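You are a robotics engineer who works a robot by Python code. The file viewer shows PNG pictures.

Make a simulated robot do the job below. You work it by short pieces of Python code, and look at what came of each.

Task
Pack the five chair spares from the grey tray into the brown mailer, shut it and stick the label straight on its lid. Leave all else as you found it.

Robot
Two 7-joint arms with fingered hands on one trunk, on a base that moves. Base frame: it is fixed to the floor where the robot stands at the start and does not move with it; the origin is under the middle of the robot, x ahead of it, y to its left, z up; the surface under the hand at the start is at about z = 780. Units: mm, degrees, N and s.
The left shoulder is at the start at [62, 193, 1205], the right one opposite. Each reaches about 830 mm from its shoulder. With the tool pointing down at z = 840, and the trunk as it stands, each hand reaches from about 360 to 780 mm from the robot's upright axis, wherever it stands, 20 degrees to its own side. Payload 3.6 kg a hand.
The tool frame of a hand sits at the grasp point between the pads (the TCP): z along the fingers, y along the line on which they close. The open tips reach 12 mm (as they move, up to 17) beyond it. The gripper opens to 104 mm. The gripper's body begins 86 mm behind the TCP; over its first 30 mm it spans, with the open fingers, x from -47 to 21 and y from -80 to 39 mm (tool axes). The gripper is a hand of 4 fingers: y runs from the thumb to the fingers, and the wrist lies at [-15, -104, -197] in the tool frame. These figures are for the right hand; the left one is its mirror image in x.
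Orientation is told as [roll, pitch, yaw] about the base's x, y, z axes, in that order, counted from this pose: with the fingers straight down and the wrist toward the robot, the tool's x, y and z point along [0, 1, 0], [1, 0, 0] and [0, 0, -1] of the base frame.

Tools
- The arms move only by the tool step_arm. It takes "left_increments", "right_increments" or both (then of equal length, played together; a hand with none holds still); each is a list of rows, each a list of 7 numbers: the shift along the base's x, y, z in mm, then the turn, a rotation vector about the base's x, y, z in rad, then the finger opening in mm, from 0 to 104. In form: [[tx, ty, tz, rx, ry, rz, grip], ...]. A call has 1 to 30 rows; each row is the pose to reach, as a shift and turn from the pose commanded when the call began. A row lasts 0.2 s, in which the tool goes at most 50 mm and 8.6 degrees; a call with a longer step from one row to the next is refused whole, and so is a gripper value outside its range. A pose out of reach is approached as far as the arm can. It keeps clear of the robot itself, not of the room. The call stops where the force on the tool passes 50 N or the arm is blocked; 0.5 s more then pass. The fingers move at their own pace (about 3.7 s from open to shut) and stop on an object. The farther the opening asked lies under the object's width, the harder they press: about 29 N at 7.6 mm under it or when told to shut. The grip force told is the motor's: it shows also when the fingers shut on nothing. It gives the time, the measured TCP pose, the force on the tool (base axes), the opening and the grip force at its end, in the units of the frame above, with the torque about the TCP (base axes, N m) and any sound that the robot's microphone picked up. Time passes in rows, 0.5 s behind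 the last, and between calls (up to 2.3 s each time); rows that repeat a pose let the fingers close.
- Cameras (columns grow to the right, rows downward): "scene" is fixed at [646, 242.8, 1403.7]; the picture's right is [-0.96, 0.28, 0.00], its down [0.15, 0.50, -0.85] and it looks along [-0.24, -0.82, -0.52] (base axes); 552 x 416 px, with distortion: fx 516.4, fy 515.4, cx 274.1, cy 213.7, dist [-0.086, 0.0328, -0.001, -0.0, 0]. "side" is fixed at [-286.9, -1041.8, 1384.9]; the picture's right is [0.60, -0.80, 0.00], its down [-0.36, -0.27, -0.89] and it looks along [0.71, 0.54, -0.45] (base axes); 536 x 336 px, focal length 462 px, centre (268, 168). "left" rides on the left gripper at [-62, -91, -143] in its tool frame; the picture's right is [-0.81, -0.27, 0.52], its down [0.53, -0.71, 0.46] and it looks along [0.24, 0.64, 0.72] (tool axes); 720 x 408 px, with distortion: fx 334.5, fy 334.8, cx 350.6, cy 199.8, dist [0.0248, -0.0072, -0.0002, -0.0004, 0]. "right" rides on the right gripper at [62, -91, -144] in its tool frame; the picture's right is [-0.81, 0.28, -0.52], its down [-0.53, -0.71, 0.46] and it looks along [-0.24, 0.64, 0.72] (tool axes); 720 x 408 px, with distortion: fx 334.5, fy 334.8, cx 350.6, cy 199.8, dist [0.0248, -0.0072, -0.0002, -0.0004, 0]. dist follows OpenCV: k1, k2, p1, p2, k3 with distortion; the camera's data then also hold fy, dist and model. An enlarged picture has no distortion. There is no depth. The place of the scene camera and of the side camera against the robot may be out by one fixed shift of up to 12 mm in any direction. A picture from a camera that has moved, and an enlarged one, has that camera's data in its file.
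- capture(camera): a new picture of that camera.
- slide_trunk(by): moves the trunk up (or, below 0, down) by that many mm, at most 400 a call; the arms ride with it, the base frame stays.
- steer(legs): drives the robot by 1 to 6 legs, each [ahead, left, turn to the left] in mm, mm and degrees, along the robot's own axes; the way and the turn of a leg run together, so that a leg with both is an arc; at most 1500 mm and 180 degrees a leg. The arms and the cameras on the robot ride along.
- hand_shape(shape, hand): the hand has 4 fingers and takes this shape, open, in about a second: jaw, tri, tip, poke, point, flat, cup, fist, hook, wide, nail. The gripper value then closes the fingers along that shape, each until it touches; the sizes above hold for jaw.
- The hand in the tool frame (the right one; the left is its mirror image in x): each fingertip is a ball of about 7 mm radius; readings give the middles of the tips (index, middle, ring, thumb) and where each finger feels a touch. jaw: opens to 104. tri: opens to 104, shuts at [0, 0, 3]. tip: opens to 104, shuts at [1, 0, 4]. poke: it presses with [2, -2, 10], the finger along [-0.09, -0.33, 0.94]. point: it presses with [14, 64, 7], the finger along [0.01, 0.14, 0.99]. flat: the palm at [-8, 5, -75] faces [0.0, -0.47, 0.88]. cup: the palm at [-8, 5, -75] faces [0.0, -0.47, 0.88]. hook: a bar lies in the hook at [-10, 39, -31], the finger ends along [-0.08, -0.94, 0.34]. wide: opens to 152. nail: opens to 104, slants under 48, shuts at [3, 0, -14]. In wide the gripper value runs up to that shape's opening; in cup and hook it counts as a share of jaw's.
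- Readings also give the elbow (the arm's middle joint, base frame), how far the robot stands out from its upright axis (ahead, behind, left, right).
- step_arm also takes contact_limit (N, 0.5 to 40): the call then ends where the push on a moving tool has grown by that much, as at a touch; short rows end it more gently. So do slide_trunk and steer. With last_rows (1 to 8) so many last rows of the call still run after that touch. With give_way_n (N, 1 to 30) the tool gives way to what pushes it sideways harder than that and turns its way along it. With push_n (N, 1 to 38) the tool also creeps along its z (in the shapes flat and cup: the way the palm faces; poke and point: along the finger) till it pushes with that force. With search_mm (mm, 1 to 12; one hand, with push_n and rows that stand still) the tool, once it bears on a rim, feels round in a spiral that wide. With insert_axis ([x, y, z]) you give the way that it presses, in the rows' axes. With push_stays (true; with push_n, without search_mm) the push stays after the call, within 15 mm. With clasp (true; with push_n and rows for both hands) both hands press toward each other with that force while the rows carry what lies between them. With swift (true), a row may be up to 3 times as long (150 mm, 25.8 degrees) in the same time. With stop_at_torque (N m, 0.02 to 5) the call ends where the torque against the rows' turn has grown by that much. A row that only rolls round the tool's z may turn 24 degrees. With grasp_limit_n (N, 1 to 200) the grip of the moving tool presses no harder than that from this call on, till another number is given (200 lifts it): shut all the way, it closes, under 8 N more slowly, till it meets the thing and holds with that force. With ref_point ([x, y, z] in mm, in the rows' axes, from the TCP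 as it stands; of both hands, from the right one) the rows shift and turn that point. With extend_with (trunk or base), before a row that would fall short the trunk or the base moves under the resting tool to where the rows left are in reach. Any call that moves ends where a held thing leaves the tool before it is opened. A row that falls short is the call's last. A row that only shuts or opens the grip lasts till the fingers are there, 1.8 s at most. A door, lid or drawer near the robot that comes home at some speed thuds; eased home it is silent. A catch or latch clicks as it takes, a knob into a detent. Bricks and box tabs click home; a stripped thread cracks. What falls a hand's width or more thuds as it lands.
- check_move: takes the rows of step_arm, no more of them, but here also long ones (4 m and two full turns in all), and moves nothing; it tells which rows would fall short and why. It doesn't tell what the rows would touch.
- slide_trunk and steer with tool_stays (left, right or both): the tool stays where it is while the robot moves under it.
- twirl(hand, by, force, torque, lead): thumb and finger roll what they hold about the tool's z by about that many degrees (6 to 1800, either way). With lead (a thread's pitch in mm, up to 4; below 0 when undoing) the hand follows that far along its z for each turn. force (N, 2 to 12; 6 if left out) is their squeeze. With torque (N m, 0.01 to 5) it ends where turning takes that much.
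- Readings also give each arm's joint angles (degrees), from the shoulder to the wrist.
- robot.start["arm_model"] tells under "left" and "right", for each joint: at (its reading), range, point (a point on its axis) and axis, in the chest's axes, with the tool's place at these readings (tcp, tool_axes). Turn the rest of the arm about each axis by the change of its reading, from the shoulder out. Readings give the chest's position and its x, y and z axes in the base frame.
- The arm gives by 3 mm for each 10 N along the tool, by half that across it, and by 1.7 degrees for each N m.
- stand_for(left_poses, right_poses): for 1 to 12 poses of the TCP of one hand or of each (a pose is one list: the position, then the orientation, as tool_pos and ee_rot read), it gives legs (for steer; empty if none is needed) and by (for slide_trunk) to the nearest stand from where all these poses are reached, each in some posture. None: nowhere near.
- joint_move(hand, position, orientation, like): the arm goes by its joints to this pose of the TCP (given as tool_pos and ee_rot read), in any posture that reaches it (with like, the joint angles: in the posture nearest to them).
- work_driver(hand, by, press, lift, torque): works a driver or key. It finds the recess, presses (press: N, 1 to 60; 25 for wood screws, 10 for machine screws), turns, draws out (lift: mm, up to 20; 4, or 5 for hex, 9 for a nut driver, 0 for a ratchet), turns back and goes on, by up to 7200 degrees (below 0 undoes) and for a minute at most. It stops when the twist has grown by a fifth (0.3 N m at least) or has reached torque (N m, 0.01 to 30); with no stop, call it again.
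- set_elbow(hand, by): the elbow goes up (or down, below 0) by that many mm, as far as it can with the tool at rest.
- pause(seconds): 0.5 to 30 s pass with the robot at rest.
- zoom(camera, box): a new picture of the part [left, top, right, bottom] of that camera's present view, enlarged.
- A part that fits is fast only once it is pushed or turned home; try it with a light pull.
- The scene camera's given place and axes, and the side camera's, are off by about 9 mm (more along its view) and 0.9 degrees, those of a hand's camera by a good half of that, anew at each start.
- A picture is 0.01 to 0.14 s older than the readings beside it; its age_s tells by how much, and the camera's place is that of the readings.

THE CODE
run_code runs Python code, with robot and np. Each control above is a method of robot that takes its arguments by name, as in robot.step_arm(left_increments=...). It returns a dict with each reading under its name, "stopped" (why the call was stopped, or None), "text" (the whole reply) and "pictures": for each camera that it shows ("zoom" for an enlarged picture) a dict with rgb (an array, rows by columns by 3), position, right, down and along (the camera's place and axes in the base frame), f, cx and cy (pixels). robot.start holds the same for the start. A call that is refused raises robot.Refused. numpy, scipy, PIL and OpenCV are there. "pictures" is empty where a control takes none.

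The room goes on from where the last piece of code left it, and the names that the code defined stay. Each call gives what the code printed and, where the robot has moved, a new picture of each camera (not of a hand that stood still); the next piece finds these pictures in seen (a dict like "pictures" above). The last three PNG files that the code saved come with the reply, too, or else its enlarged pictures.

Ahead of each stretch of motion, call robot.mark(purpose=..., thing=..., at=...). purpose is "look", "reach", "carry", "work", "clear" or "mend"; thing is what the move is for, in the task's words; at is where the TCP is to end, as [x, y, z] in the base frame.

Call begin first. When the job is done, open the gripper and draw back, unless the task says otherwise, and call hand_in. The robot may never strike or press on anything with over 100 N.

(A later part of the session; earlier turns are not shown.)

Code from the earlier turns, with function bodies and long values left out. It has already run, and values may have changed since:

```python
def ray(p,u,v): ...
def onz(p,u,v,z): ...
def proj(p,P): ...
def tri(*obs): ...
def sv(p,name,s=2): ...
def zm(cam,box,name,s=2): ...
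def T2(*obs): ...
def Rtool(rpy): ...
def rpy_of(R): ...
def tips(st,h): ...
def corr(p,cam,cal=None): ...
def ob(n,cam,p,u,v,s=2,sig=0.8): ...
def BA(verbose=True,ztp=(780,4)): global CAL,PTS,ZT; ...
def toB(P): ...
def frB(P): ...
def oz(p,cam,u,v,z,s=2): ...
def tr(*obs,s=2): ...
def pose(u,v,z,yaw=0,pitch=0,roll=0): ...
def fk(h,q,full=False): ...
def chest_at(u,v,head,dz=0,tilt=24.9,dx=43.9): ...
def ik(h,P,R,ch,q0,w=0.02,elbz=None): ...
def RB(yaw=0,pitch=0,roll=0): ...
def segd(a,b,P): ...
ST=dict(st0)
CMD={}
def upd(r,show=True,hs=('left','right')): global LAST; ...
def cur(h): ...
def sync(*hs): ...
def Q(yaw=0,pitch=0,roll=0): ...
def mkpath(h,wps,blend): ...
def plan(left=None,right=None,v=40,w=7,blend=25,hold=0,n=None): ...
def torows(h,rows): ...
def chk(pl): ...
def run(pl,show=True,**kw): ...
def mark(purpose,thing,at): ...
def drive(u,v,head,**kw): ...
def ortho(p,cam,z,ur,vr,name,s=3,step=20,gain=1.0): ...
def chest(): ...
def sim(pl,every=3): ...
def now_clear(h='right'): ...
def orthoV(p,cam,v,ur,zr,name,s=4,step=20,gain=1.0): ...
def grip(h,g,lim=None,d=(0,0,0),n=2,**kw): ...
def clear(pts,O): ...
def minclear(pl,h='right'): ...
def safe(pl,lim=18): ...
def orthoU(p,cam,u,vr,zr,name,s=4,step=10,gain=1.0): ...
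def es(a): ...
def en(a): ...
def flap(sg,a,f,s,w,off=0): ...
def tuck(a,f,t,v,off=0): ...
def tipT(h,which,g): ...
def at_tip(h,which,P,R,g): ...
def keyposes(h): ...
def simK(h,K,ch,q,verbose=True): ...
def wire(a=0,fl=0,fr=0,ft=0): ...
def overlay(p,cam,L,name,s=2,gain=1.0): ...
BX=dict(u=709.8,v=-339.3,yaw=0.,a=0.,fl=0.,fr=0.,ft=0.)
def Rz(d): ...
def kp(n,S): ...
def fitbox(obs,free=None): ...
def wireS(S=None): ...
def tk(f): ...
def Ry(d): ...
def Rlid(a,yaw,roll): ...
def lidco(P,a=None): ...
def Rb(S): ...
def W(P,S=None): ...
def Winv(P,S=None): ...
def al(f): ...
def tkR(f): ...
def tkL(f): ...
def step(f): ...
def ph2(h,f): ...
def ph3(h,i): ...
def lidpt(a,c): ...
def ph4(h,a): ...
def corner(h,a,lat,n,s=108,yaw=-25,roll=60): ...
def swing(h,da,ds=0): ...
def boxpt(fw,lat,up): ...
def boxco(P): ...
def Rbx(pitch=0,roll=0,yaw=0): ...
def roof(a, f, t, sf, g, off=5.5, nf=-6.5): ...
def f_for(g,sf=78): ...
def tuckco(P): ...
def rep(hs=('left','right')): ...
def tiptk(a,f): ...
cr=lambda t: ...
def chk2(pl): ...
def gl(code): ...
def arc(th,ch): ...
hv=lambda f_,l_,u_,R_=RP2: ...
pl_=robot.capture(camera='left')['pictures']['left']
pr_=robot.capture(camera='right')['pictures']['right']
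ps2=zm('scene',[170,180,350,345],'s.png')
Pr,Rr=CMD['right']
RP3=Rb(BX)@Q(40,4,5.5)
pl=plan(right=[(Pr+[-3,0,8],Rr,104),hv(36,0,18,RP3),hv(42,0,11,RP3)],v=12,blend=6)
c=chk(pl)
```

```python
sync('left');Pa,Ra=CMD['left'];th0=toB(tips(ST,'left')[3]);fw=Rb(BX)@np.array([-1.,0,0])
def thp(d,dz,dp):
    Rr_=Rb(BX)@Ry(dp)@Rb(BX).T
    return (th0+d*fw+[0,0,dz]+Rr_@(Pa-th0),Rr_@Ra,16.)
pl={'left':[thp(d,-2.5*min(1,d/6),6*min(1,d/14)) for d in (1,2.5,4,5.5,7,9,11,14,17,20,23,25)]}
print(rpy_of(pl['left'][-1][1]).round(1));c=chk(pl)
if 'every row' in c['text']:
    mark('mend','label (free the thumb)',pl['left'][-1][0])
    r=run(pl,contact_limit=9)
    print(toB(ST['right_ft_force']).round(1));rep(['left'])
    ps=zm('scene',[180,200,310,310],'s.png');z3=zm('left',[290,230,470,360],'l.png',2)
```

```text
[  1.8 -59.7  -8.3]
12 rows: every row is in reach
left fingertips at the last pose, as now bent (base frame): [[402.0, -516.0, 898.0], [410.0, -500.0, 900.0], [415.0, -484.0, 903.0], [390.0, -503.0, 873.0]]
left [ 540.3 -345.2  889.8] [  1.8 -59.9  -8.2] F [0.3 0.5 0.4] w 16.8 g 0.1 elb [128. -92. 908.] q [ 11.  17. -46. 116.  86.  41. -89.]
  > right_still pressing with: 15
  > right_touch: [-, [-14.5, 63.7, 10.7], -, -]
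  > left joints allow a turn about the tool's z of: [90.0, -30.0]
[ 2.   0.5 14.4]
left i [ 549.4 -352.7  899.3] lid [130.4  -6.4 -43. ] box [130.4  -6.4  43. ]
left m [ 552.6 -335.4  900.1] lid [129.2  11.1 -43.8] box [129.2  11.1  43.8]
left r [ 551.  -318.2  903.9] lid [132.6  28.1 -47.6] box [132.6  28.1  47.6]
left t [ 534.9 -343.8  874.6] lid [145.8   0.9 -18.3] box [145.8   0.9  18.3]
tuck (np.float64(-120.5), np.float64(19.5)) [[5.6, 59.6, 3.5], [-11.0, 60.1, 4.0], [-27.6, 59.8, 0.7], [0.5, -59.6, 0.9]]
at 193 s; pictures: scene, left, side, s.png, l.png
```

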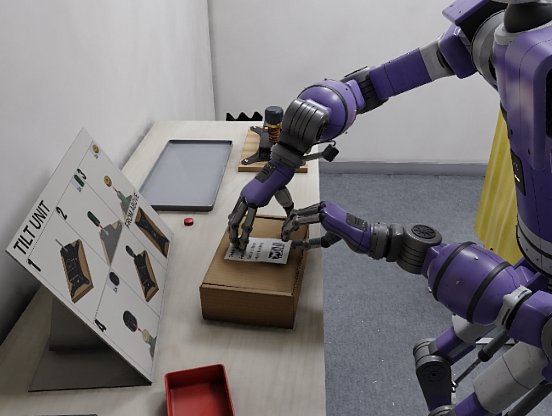

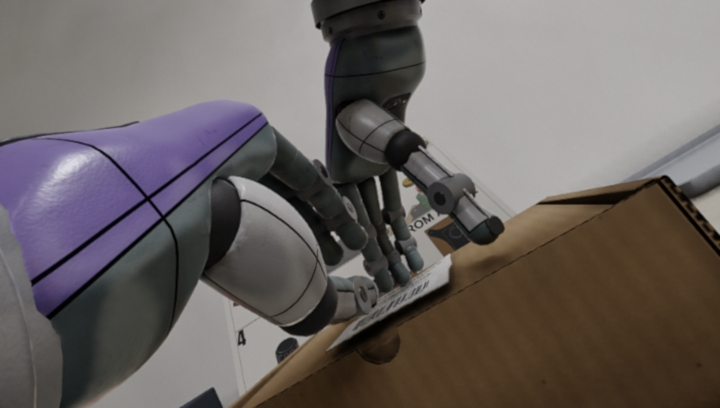

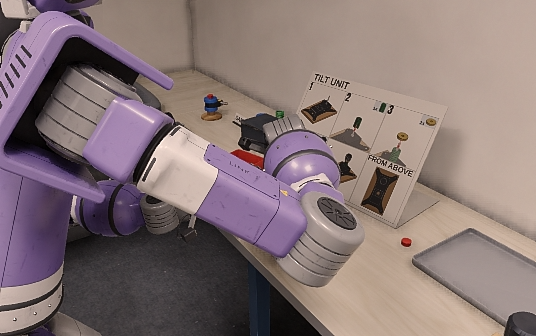

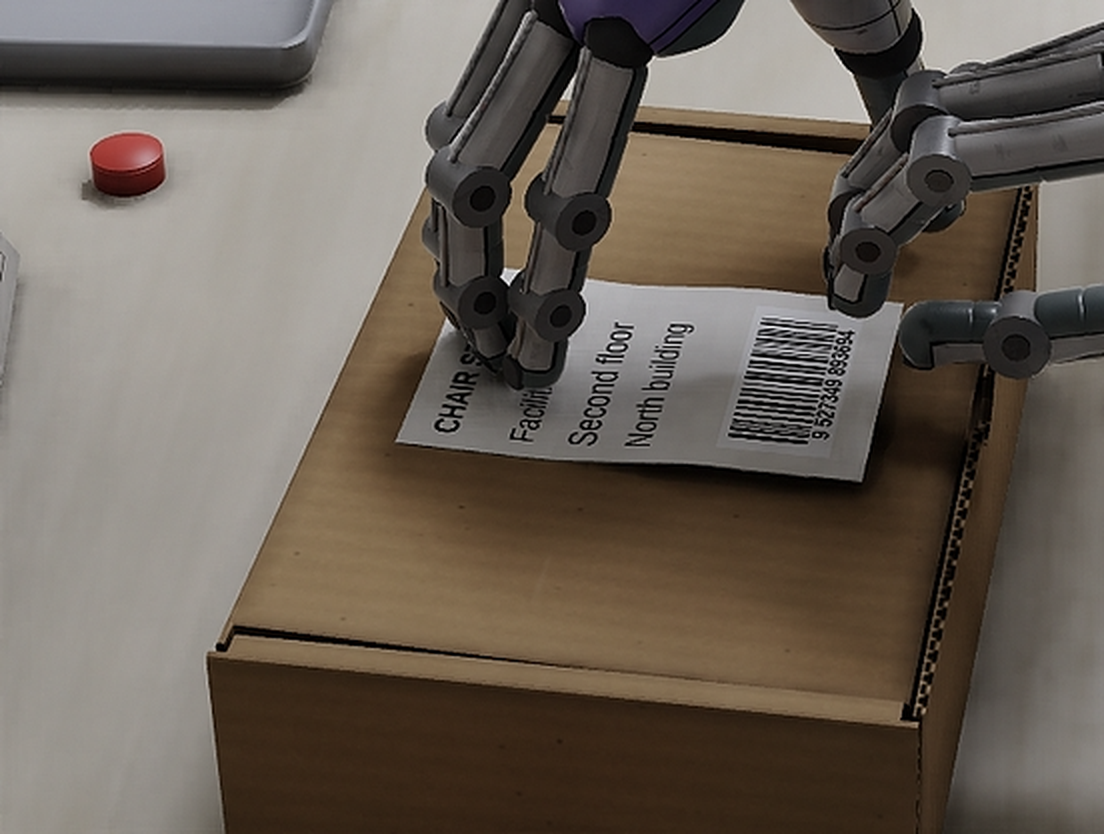

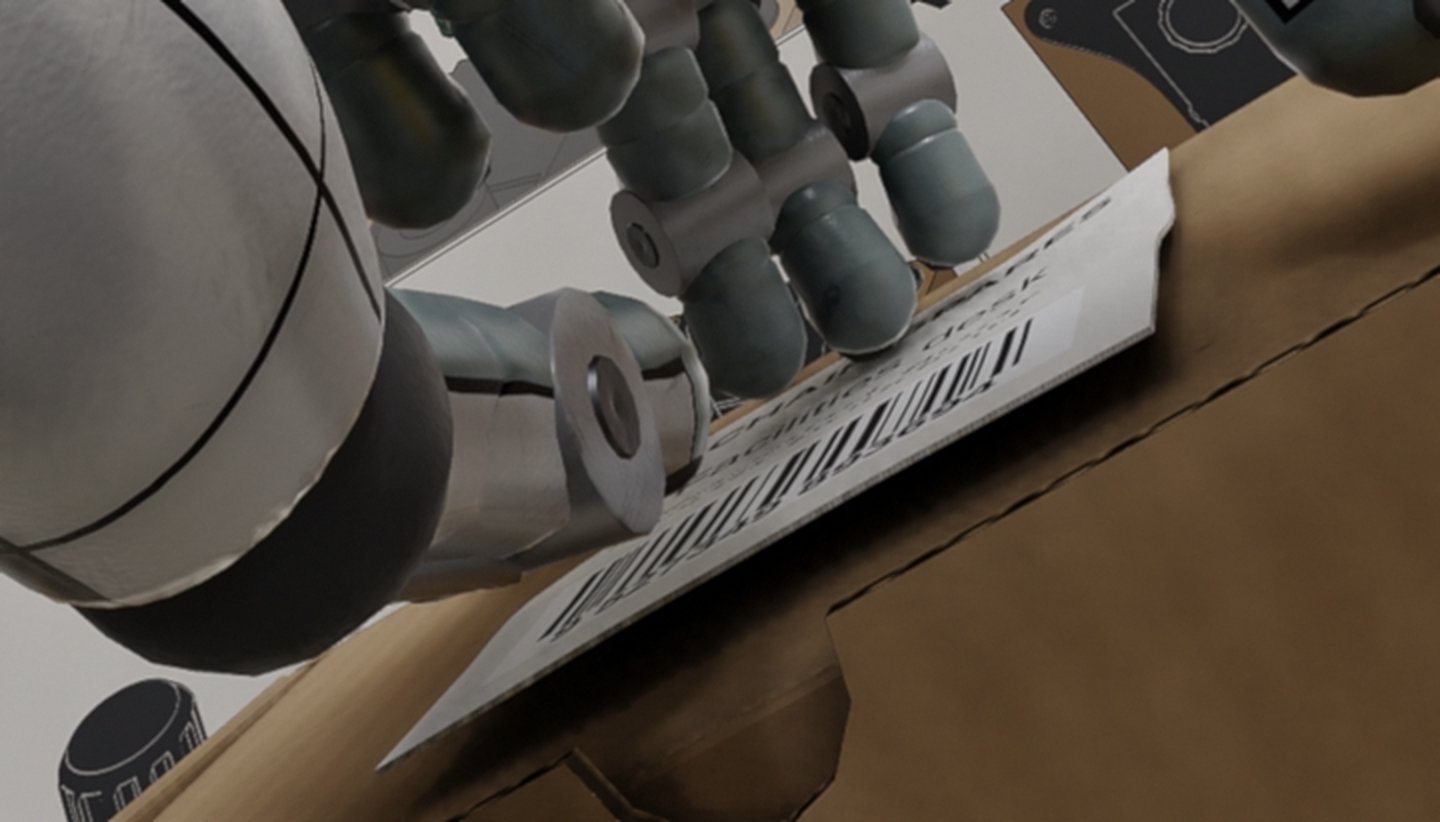

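```python
sync('left');Pa,Ra=CMD['left'];RPIN=Q(-41,-52,-10)
t1=at_tip('left','t',boxpt(148,60,27),Q(-22,-57,-3),30.);t2=at_tip('left','t',boxpt(100,118.5,22),RPIN,30.);t3=at_tip('left','t',boxpt(100,118.5,11),RPIN,30.)
pl=plan(left=[t1,t2,t3],v=22,w=6,blend=10)
pl['left']+=[(t3[0]+[0,0,-d],RPIN,30.) for d in (4,6.5,8)]
c=chk(pl)
if 'every row' in c['text']:
    mark('reach','mailer (hold it down)',pl['left'][-1][0])
    r=run(pl);rep(['left'])
    ps=zm('scene',[170,180,350,345],'s.png');pl_=robot.capture(camera='left')['pictures']['left'];sv(pl_,'l.png');pr_=robot.capture(camera='right')['pictures']['right'];sv(pr_,'r.png')
```

```text
12 rows: every row is in reach
left fingertips at the last pose, as now bent (base frame): [[489.0, -439.0, 887.0], [505.0, -433.0, 886.0], [520.0, -424.0, 887.0], [485.0, -420.0, 863.0]]
left [ 603.  -237.4  879.3] [ -9.8 -51.8 -41.2] F [-1.   1.9  5.8] w 29.5 g 0.1 elb [ 280.   94. 1063.] q [ 57.  61. -72. 101.  44.  26.  16.]
  > left_touch: [-, -, -, [-1.7, -26.6, 6.3]]
  > right_still pressing with: 15
  > right_touch: [-, [-14.9, 61.6, 11.3], -, -]
  > left joints allow a turn about the tool's z of: [240.0, -20.0]
left i [ 610.8 -253.2  894.1] lid [ 80.   99.1 -37.8] box [80.  99.1 37.8]
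left m [ 623.1 -241.8  892.9] lid [ 69.  111.8 -36.6] box [ 69.  111.8  36.6]
left r [ 635.  -228.8  894.1] lid [ 58.6 126.  -37.8] box [ 58.6 126.   37.8]
left t [ 594.1 -231.5  862.8] lid [ 99.  118.9  -6.5] box [ 99.  118.9   6.5]
tuck (np.float64(-119.8), np.float64(19.5)) [[5.6, 59.6, 3.5], [-10.9, 58.5, 4.1], [-27.6, 59.8, 0.7], [0.5, -59.6, 0.9]]
at 199 s; pictures: scene, left, side, s.png, l.png, r.png
```

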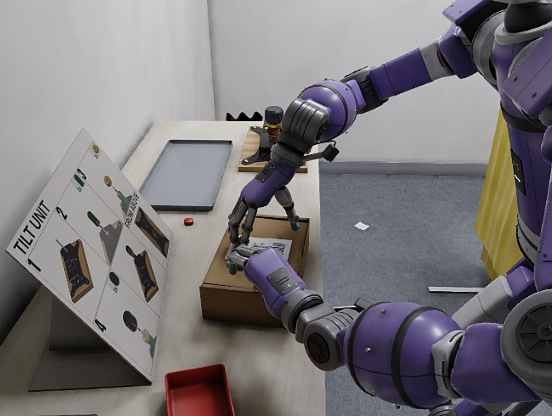

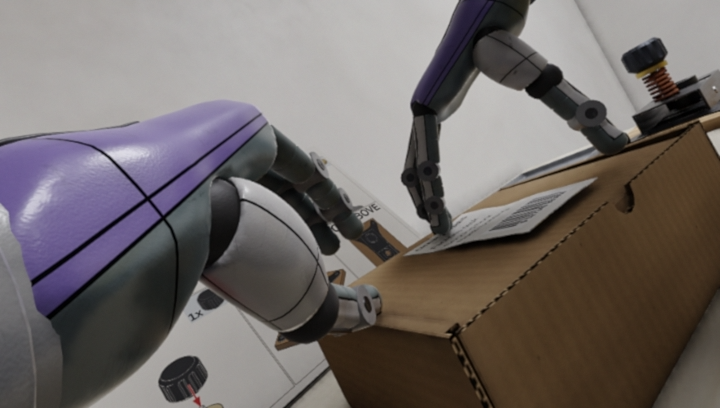

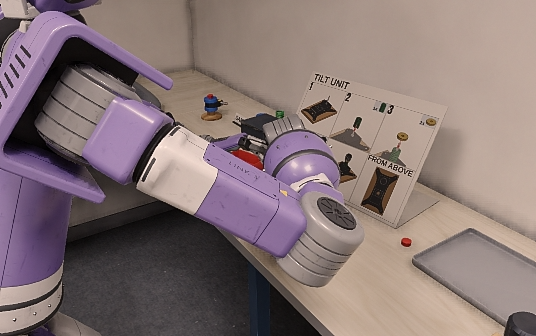

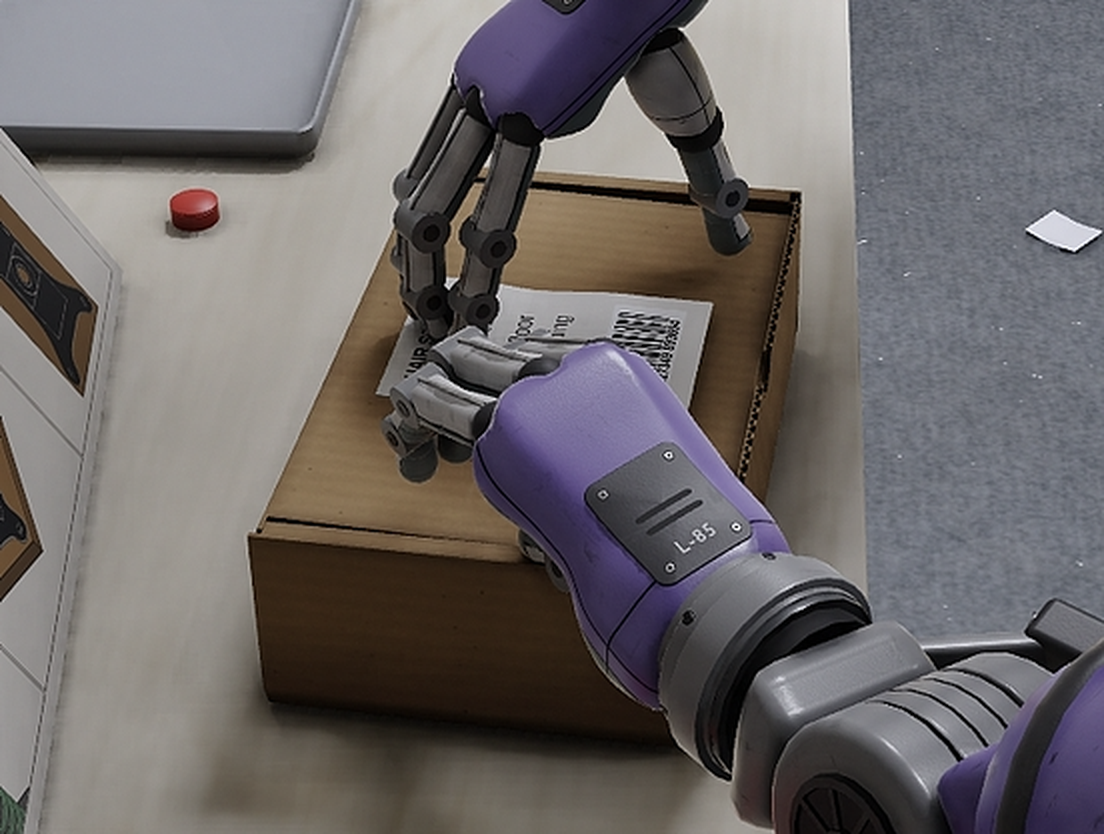

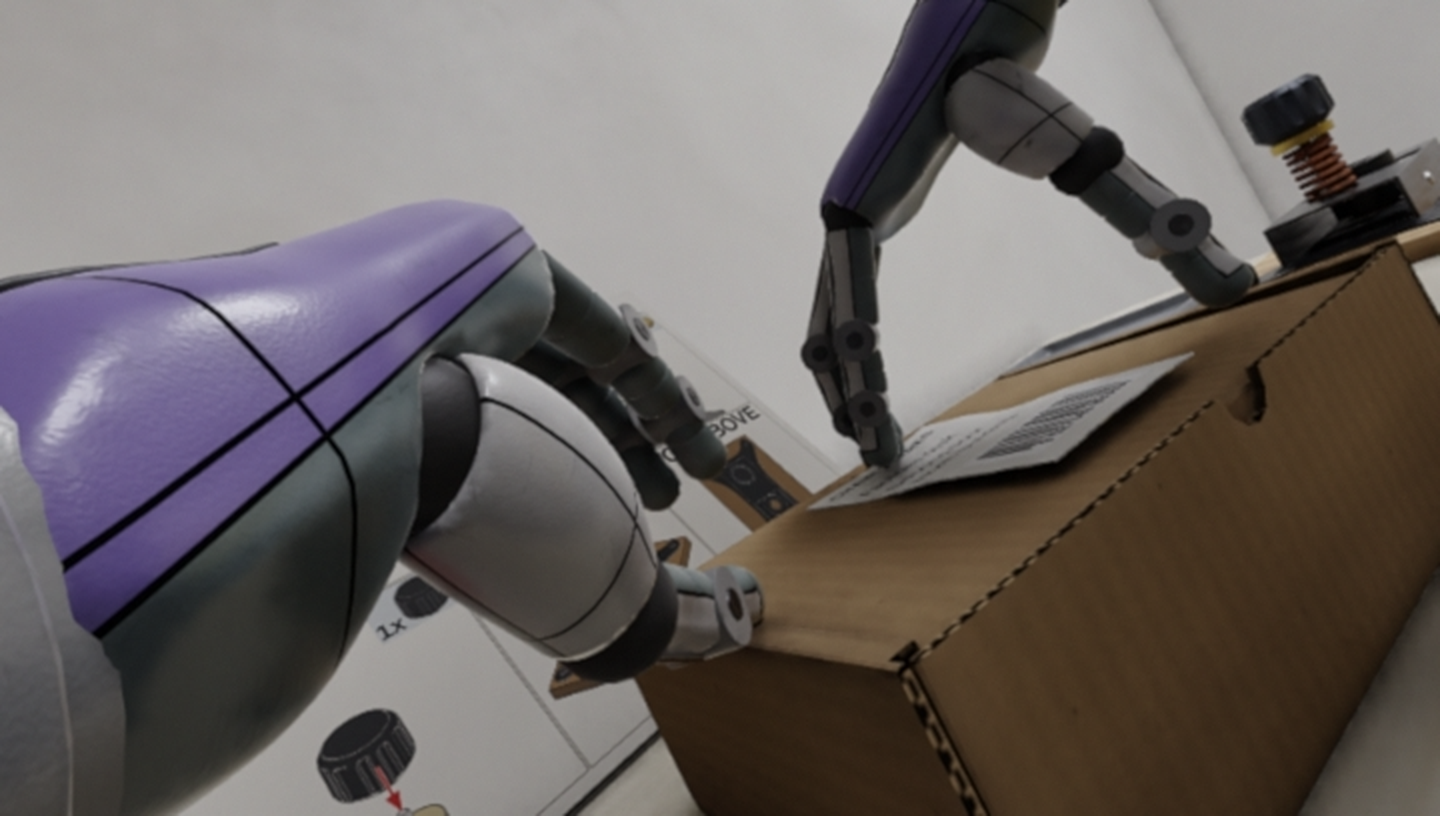

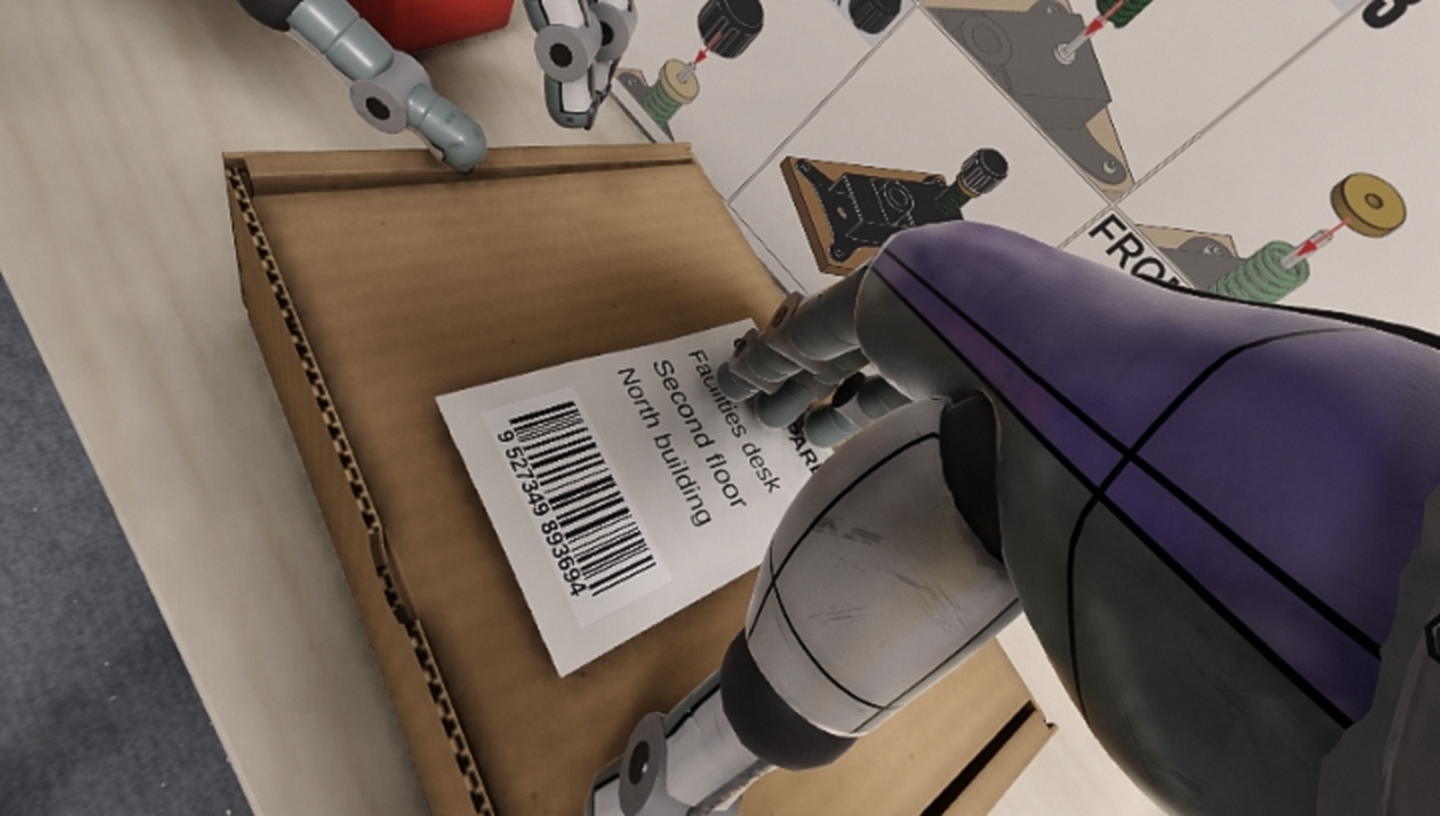

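```python
sync('right');Pr,Rr=CMD['right'];mb=boxco(toB(tips(ST,'right')[1]));print(mb)
def wpt(f_,l_): return (Pr+boxpt(f_,l_,-0.03*f_)-boxpt(mb[0],mb[1],-0.03*mb[0]),Rr,104.)
pl=plan(right=[wpt(128,1)],v=8,blend=6);pl['right']=[(Pr,Rr,104.),wpt(mb[0]+.5,mb[1])]+pl['right']
sim(pl,20);c=chk(pl)
if 'every row' in c['text']:
    mark('work','label (smooth it down)',pl['right'][-1][0])
    r=run(pl,push_n=5.5);rep(['right'])
    ps=zm('scene',[170,180,350,345],'s.png');z3=zm('left',[380,130,640,300],'l.png',2);pr_=robot.capture(camera='right')['pictures']['right'];sv(pr_,'r.png')
```

```text
[40.48  3.93  5.63]
right 0 [ 586. -376.  869.] [ 75.  37. -69. 113.  43. -65.  39.] 0.0 elb [ 390. -714. 1046.] knob 210 lid 141
right 13 [ 498. -369.  866.] [ 69.  41. -71. 130.  32. -73.  50.] 0.0 elb [ 363. -729. 1029.] knob 216 lid 228
14 rows: every row is in reach
right fingertips at the last pose, as now bent (base frame): [[398.0, -495.0, 851.0], [402.0, -512.0, 849.0], [407.0, -528.0, 851.0], [285.0, -530.0, 861.0]]
right [ 496.2 -374.5  869.1] [ 5.3  3.6 33.4] F [1.5 0.2 4.7] w 94.1 g 0.0 elb [ 367. -731. 1028.] q [ 69.  41. -70. 130.  35. -75.  49.]
  > left_touch: [-, -, -, [0.5, -29.5, 6.2]]
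  > right_touch: [-, [-15.1, 61.4, 10.7], -, -]
  > right joints allow a turn about the tool's z of: [50.0, -220.0]
right i [ 542.5 -336.9  862.4] lid [139.1   8.5  -6.1] box [139.1   8.5   6.1]
right m [ 550.5 -351.3  860.3] lid [129.6  -4.9  -4. ] box [129.6  -4.9   4. ]
right r [ 561.  -364.6  862.1] lid [117.7 -17.   -5.8] box [117.7 -17.    5.8]
right t [ 446.2 -406.9  872. ] lid [227.2 -71.3 -15.7] box [227.2 -71.3  15.7]
tuck (np.float64(-6.6), np.float64(74.5)) [[5.6, 59.6, 3.5], [-10.9, 58.5, 4.1], [-27.6, 59.8, 0.7], [0.5, -59.6, 0.9]]
at 206 s; pictures: scene, right, side, s.png, l.png, r.png
```

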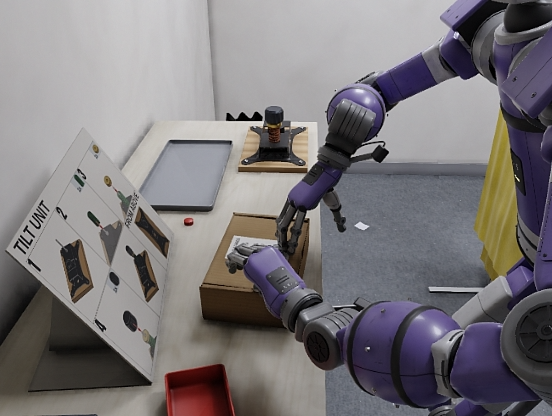

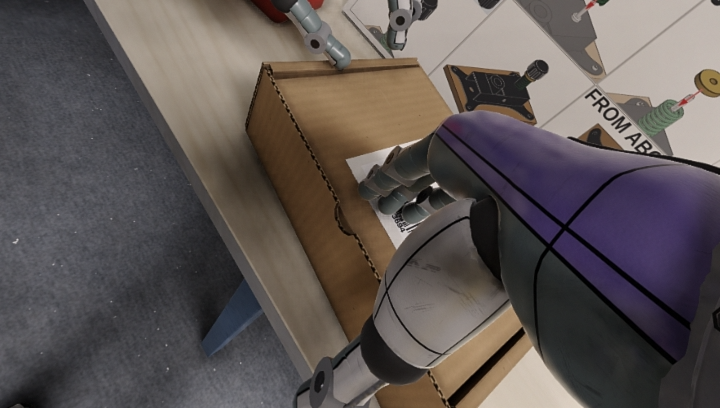

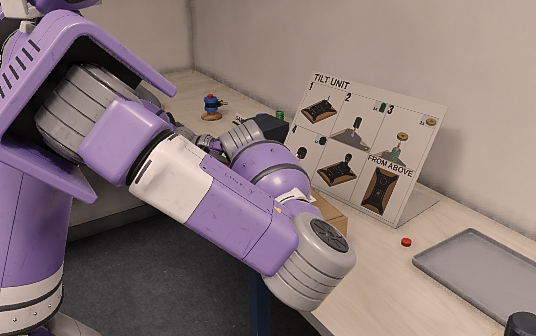

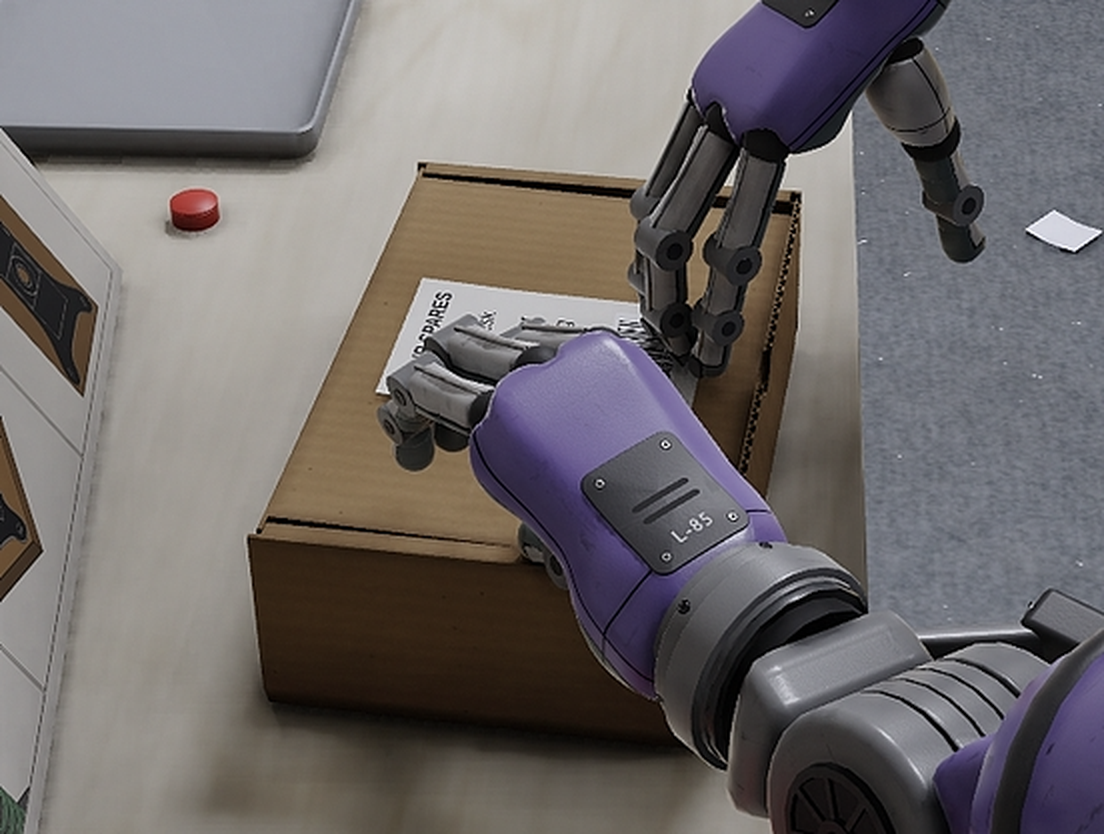

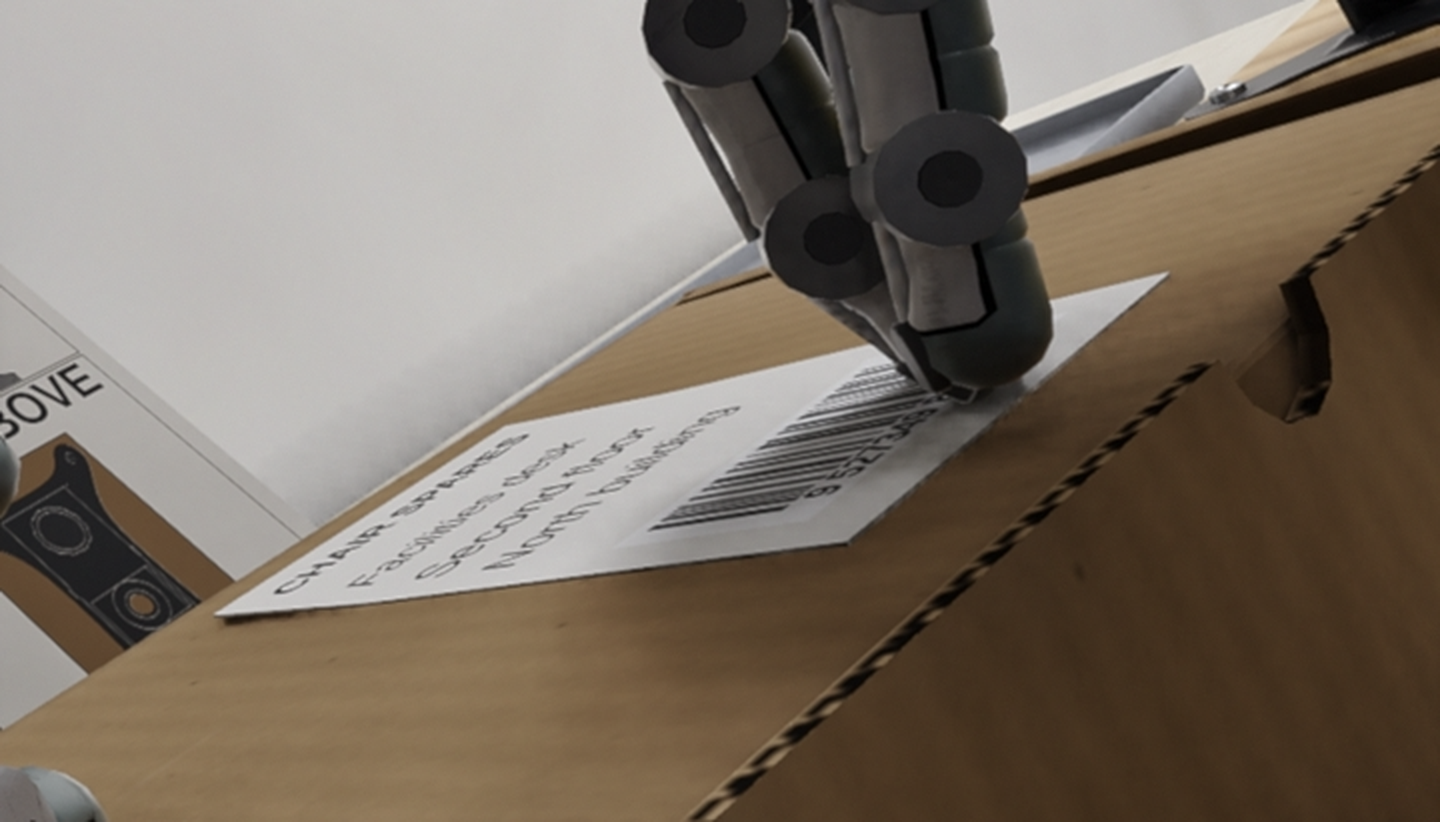

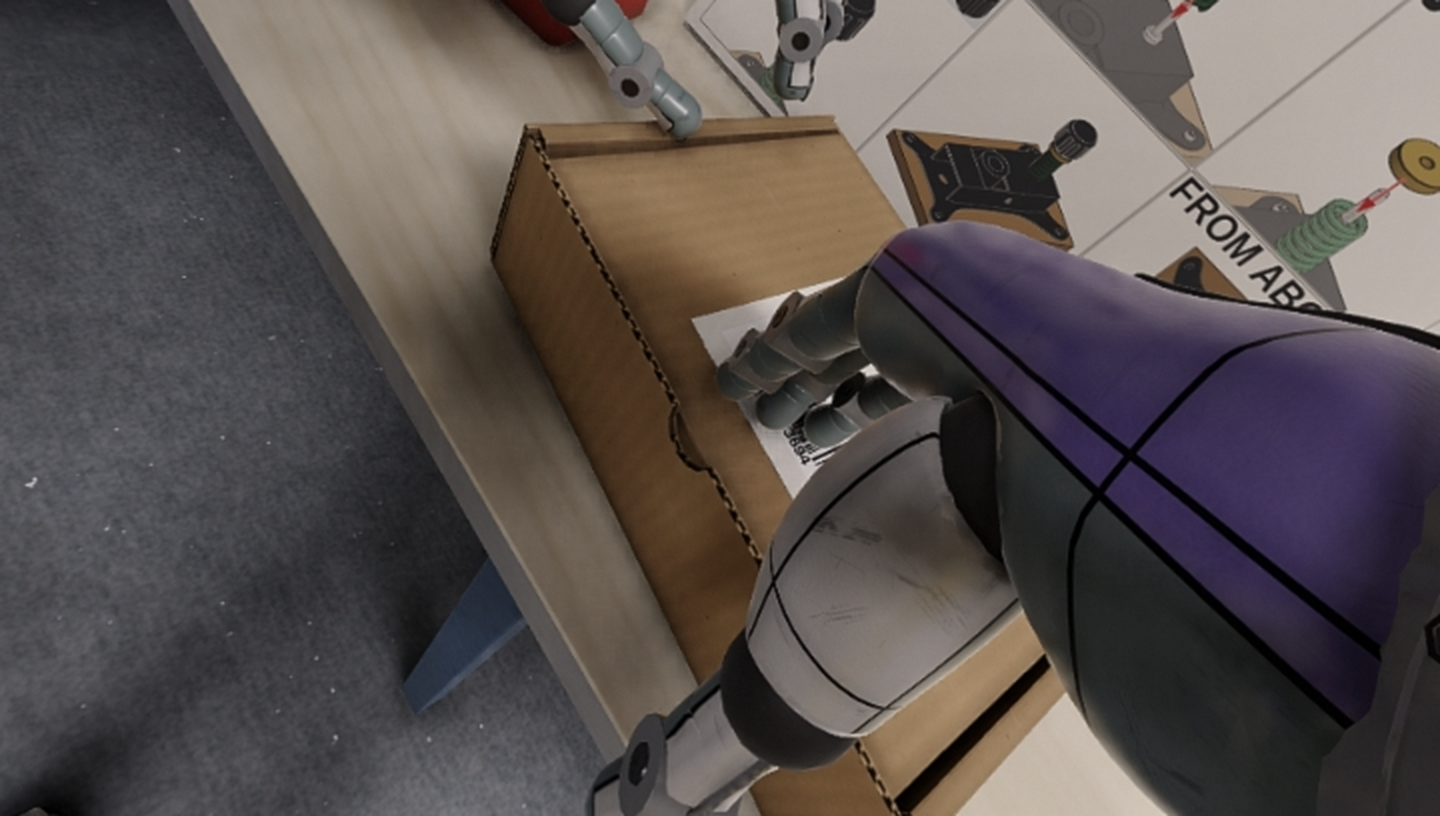

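```python
sync('right');Pr,Rr=CMD['right'];mb=boxco(toB(tips(ST,'right')[1]))
pl=plan(right=[wpt(128,32),wpt(24,32),wpt(24,-28),wpt(128,-28)],v=11,blend=5)
c=chk(pl)
if 'every row' in c['text']:
    mark('work','label (smooth its edges)',pl['right'][-1][0])
    r=run(pl,push_n=6.5);rep(['right'])
    ps=zm('scene',[170,180,350,345],'s.png');z3=zm('left',[380,130,640,300],'l.png',2);pr_=robot.capture(camera='right')['pictures']['right'];sv(pr_,'r.png')
```

```text
29 rows: every row is in reach
right fingertips at the last pose, as now bent (base frame): [[390.0, -518.0, 861.0], [394.0, -534.0, 858.0], [400.0, -550.0, 860.0], [278.0, -552.0, 870.0]]
right [ 495.4 -396.3  868.2] [ 5.3  3.6 33.4] F [ 1.5 -0.3  3.7] w 94.4 g 0.1 elb [ 347. -745. 1031.] q [ 65.  44. -66. 131.  36. -73.  46.]
  > left_touch: [-, -, -, [0.7, -29.4, 6.3]]
  > right_touch: [-, [-14.6, 62.5, 10.6], -, -]
  > right joints allow a turn about the tool's z of: [50.0, -220.0]
right i [ 541.7 -358.7  861.5] lid [137.5 -13.2  -5.2] box [137.5 -13.2   5.2]
right m [ 551.1 -372.4  858.7] lid [126.7 -25.8  -2.4] box [126.7 -25.8   2.4]
right r [ 560.2 -386.4  861.2] lid [116.1 -38.8  -4.9] box [116.1 -38.8   4.9]
right t [ 445.5 -428.7  871.1] lid [225.7 -93.1 -14.8] box [225.7 -93.1  14.8]
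tuck (np.float64(-6.0), np.float64(72.8)) [[5.6, 59.6, 3.5], [-11.2, 60.1, 4.7], [-27.6, 59.8, 0.7], [0.5, -59.6, 0.9]]
at 215 s; pictures: scene, right, side, s.png, l.png, r.png
```

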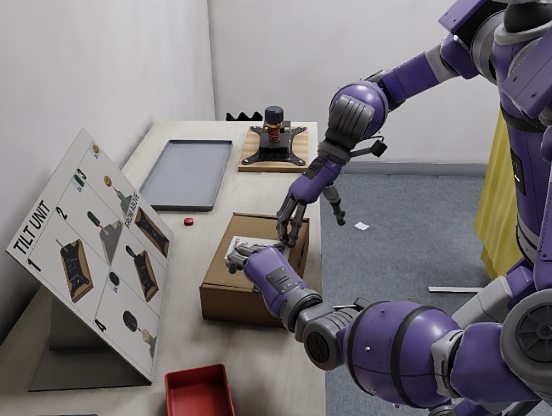

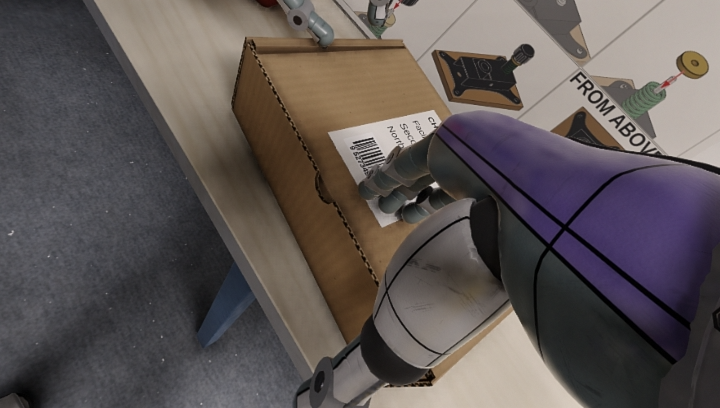

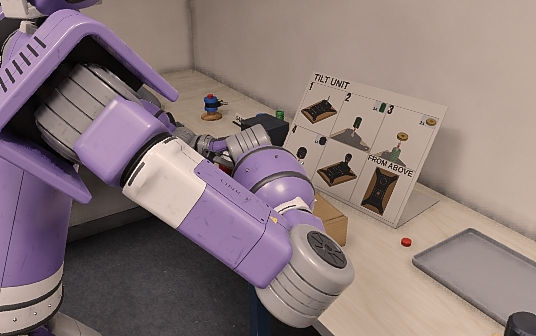

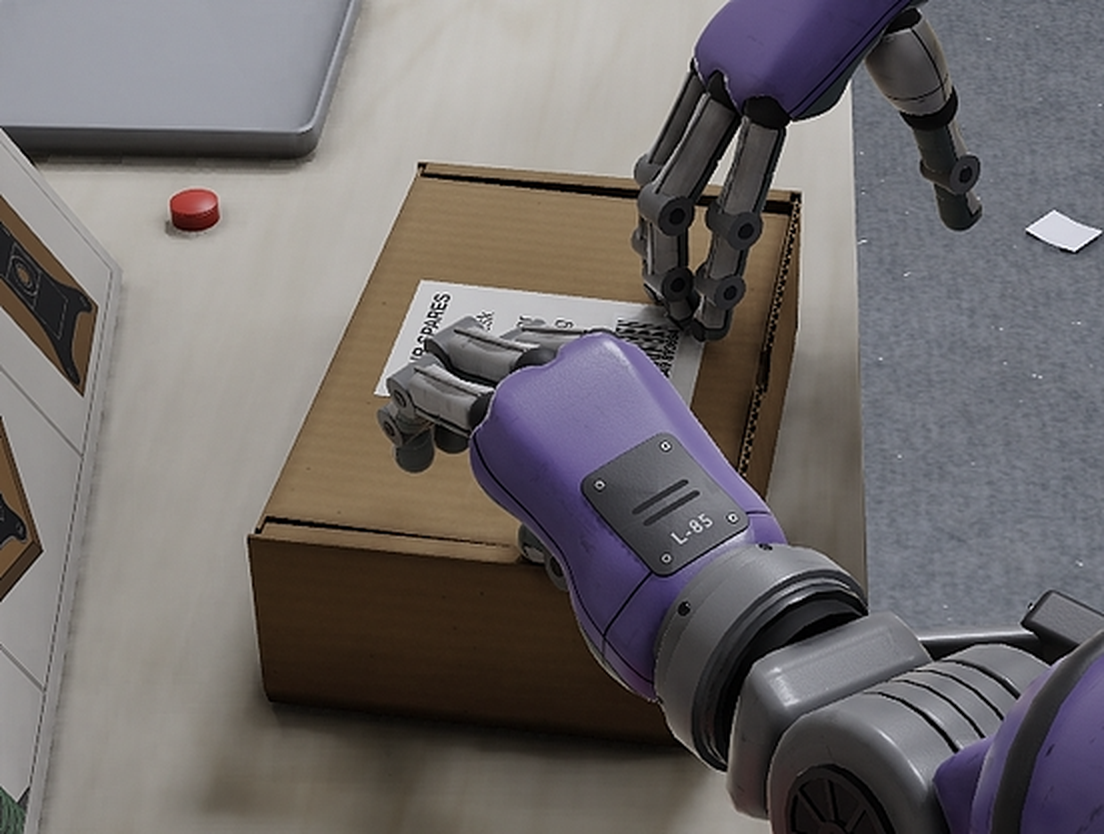

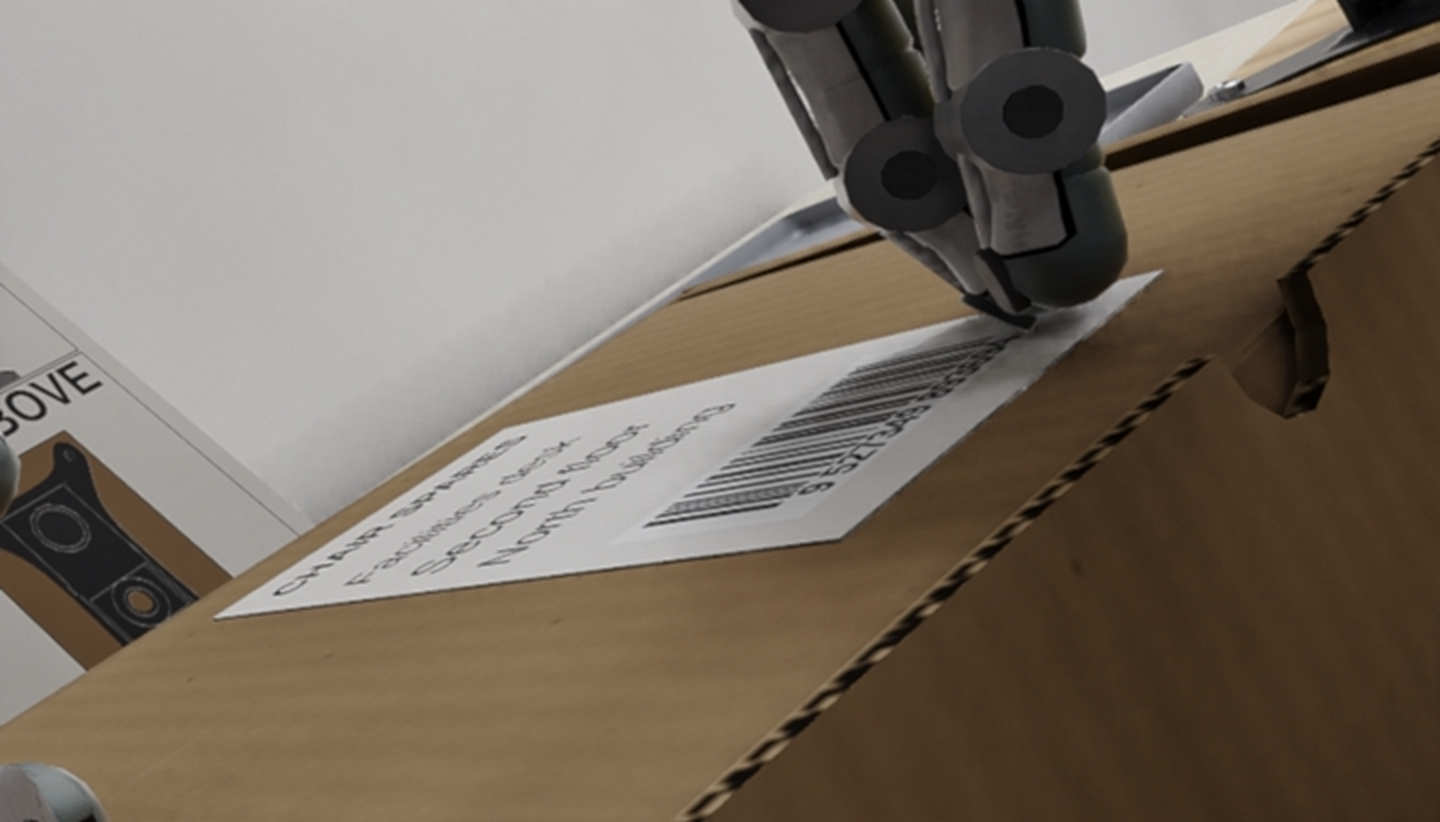

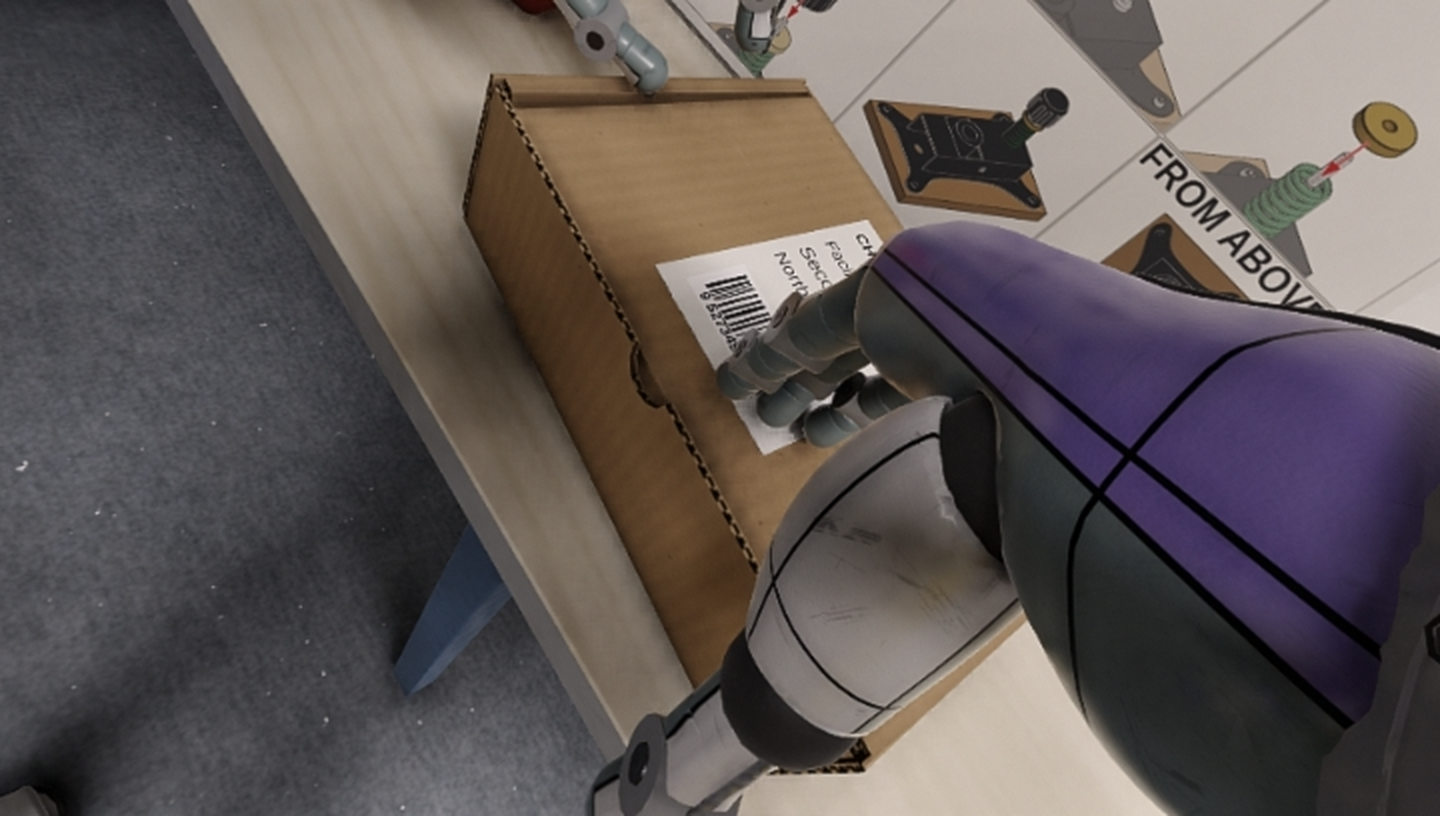

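```python
sync();Pa,Ra=CMD['left'];Pr,Rr=CMD['right']
pl=plan(left=[(Pa+[-4,8,28],Ra,30),((535,-95,975),Q(-30,-48,-6),80)],right=[(Pr+[0,-4,30],Rr,104),((520,-560,975),Q(24,2,5),104)],v=24,blend=18)
sim(pl,4);c=chk(pl)
if 'every row' in c['text']:
    mark('clear','mailer',pl['right'][-1][0])
    r=run(pl)
    ps=zm('scene',[170,190,350,345],'s.png');pl_=robot.capture(camera='left')['pictures']['left'];sv(pl_,'l.png');pr_=robot.capture(camera='right')['pictures']['right'];sv(pr_,'r.png')
```

```text
left 0 [ 601. -236.  895.] [ 57.  63. -72. 104.  45.  25.  16.] 0.0 elb [ 274.  102. 1070.] knob 777 lid 214
left 4 [ 572. -174.  938.] [ 50.  78. -65. 116.  59.  26.   6.] 0.0 elb [ 226.  137. 1131.] knob 798 lid 276
left 8 [ 539. -103.  971.] [ 47.  95. -67. 124.  70.  34.   1.] 0.0 elb [ 186.  150. 1213.] knob 798 lid 347
left 9 [535. -95. 975.] [ 47.  97. -67. 124.  71.  35.   1.] 0.0 elb [ 182.  150. 1222.] knob 798 lid 355
right 0 [ 495. -398.  881.] [ 66.  45. -65. 133.  38. -75.  46.] 0.0 elb [ 349. -748. 1035.] knob 220 lid 226
right 4 [ 506. -468.  931.] [ 69.  59. -57. 138.  50. -72.  44.] 0.0 elb [ 319. -802. 1087.] knob 246 lid 242
right 8 [ 519. -551.  971.] [ 70.  76. -50. 137.  64. -63.  37.] 0.0 elb [ 262. -845. 1151.] knob 279 lid 280
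right 9 [ 520. -560.  975.] [ 70.  78. -49. 136.  66. -62.  36.] 0.0 elb [ 255. -848. 1158.] knob 282 lid 286
10 rows: every row is in reach
left fingertips at the last pose, as now bent (base frame): [[479.0, -285.0, 983.0], [493.0, -275.0, 982.0], [505.0, -263.0, 984.0], [464.0, -258.0, 951.0]]
right fingertips at the last pose, as now bent (base frame): [[362.0, -689.0, 969.0], [363.0, -706.0, 966.0], [366.0, -723.0, 969.0], [245.0, -705.0, 976.0]]
left [535.6 -96.9 969.7] [ -6.3 -47.9 -29.8] F [-0.2  0.7  0.2] w 80.6 g 0.1 elb [ 187.  153. 1221.] q [ 41.  97. -62. 124.  72.  36.   0.]
right [ 520.5 -558.7  975.6] [ 5.   2.5 24.2] F [ 0.6  0.2 -0.1] w 93.9 g 0.2 elb [ 259. -846. 1155.] q [ 68.  77. -47. 136.  67. -63.  36.]
  > left joints allow a turn about the tool's z of: [220.0, -60.0]
  > right joints allow a turn about the tool's z of: [120.0, -210.0]
at 220 s; pictures: scene, right, left, side, s.png, l.png, r.png
```

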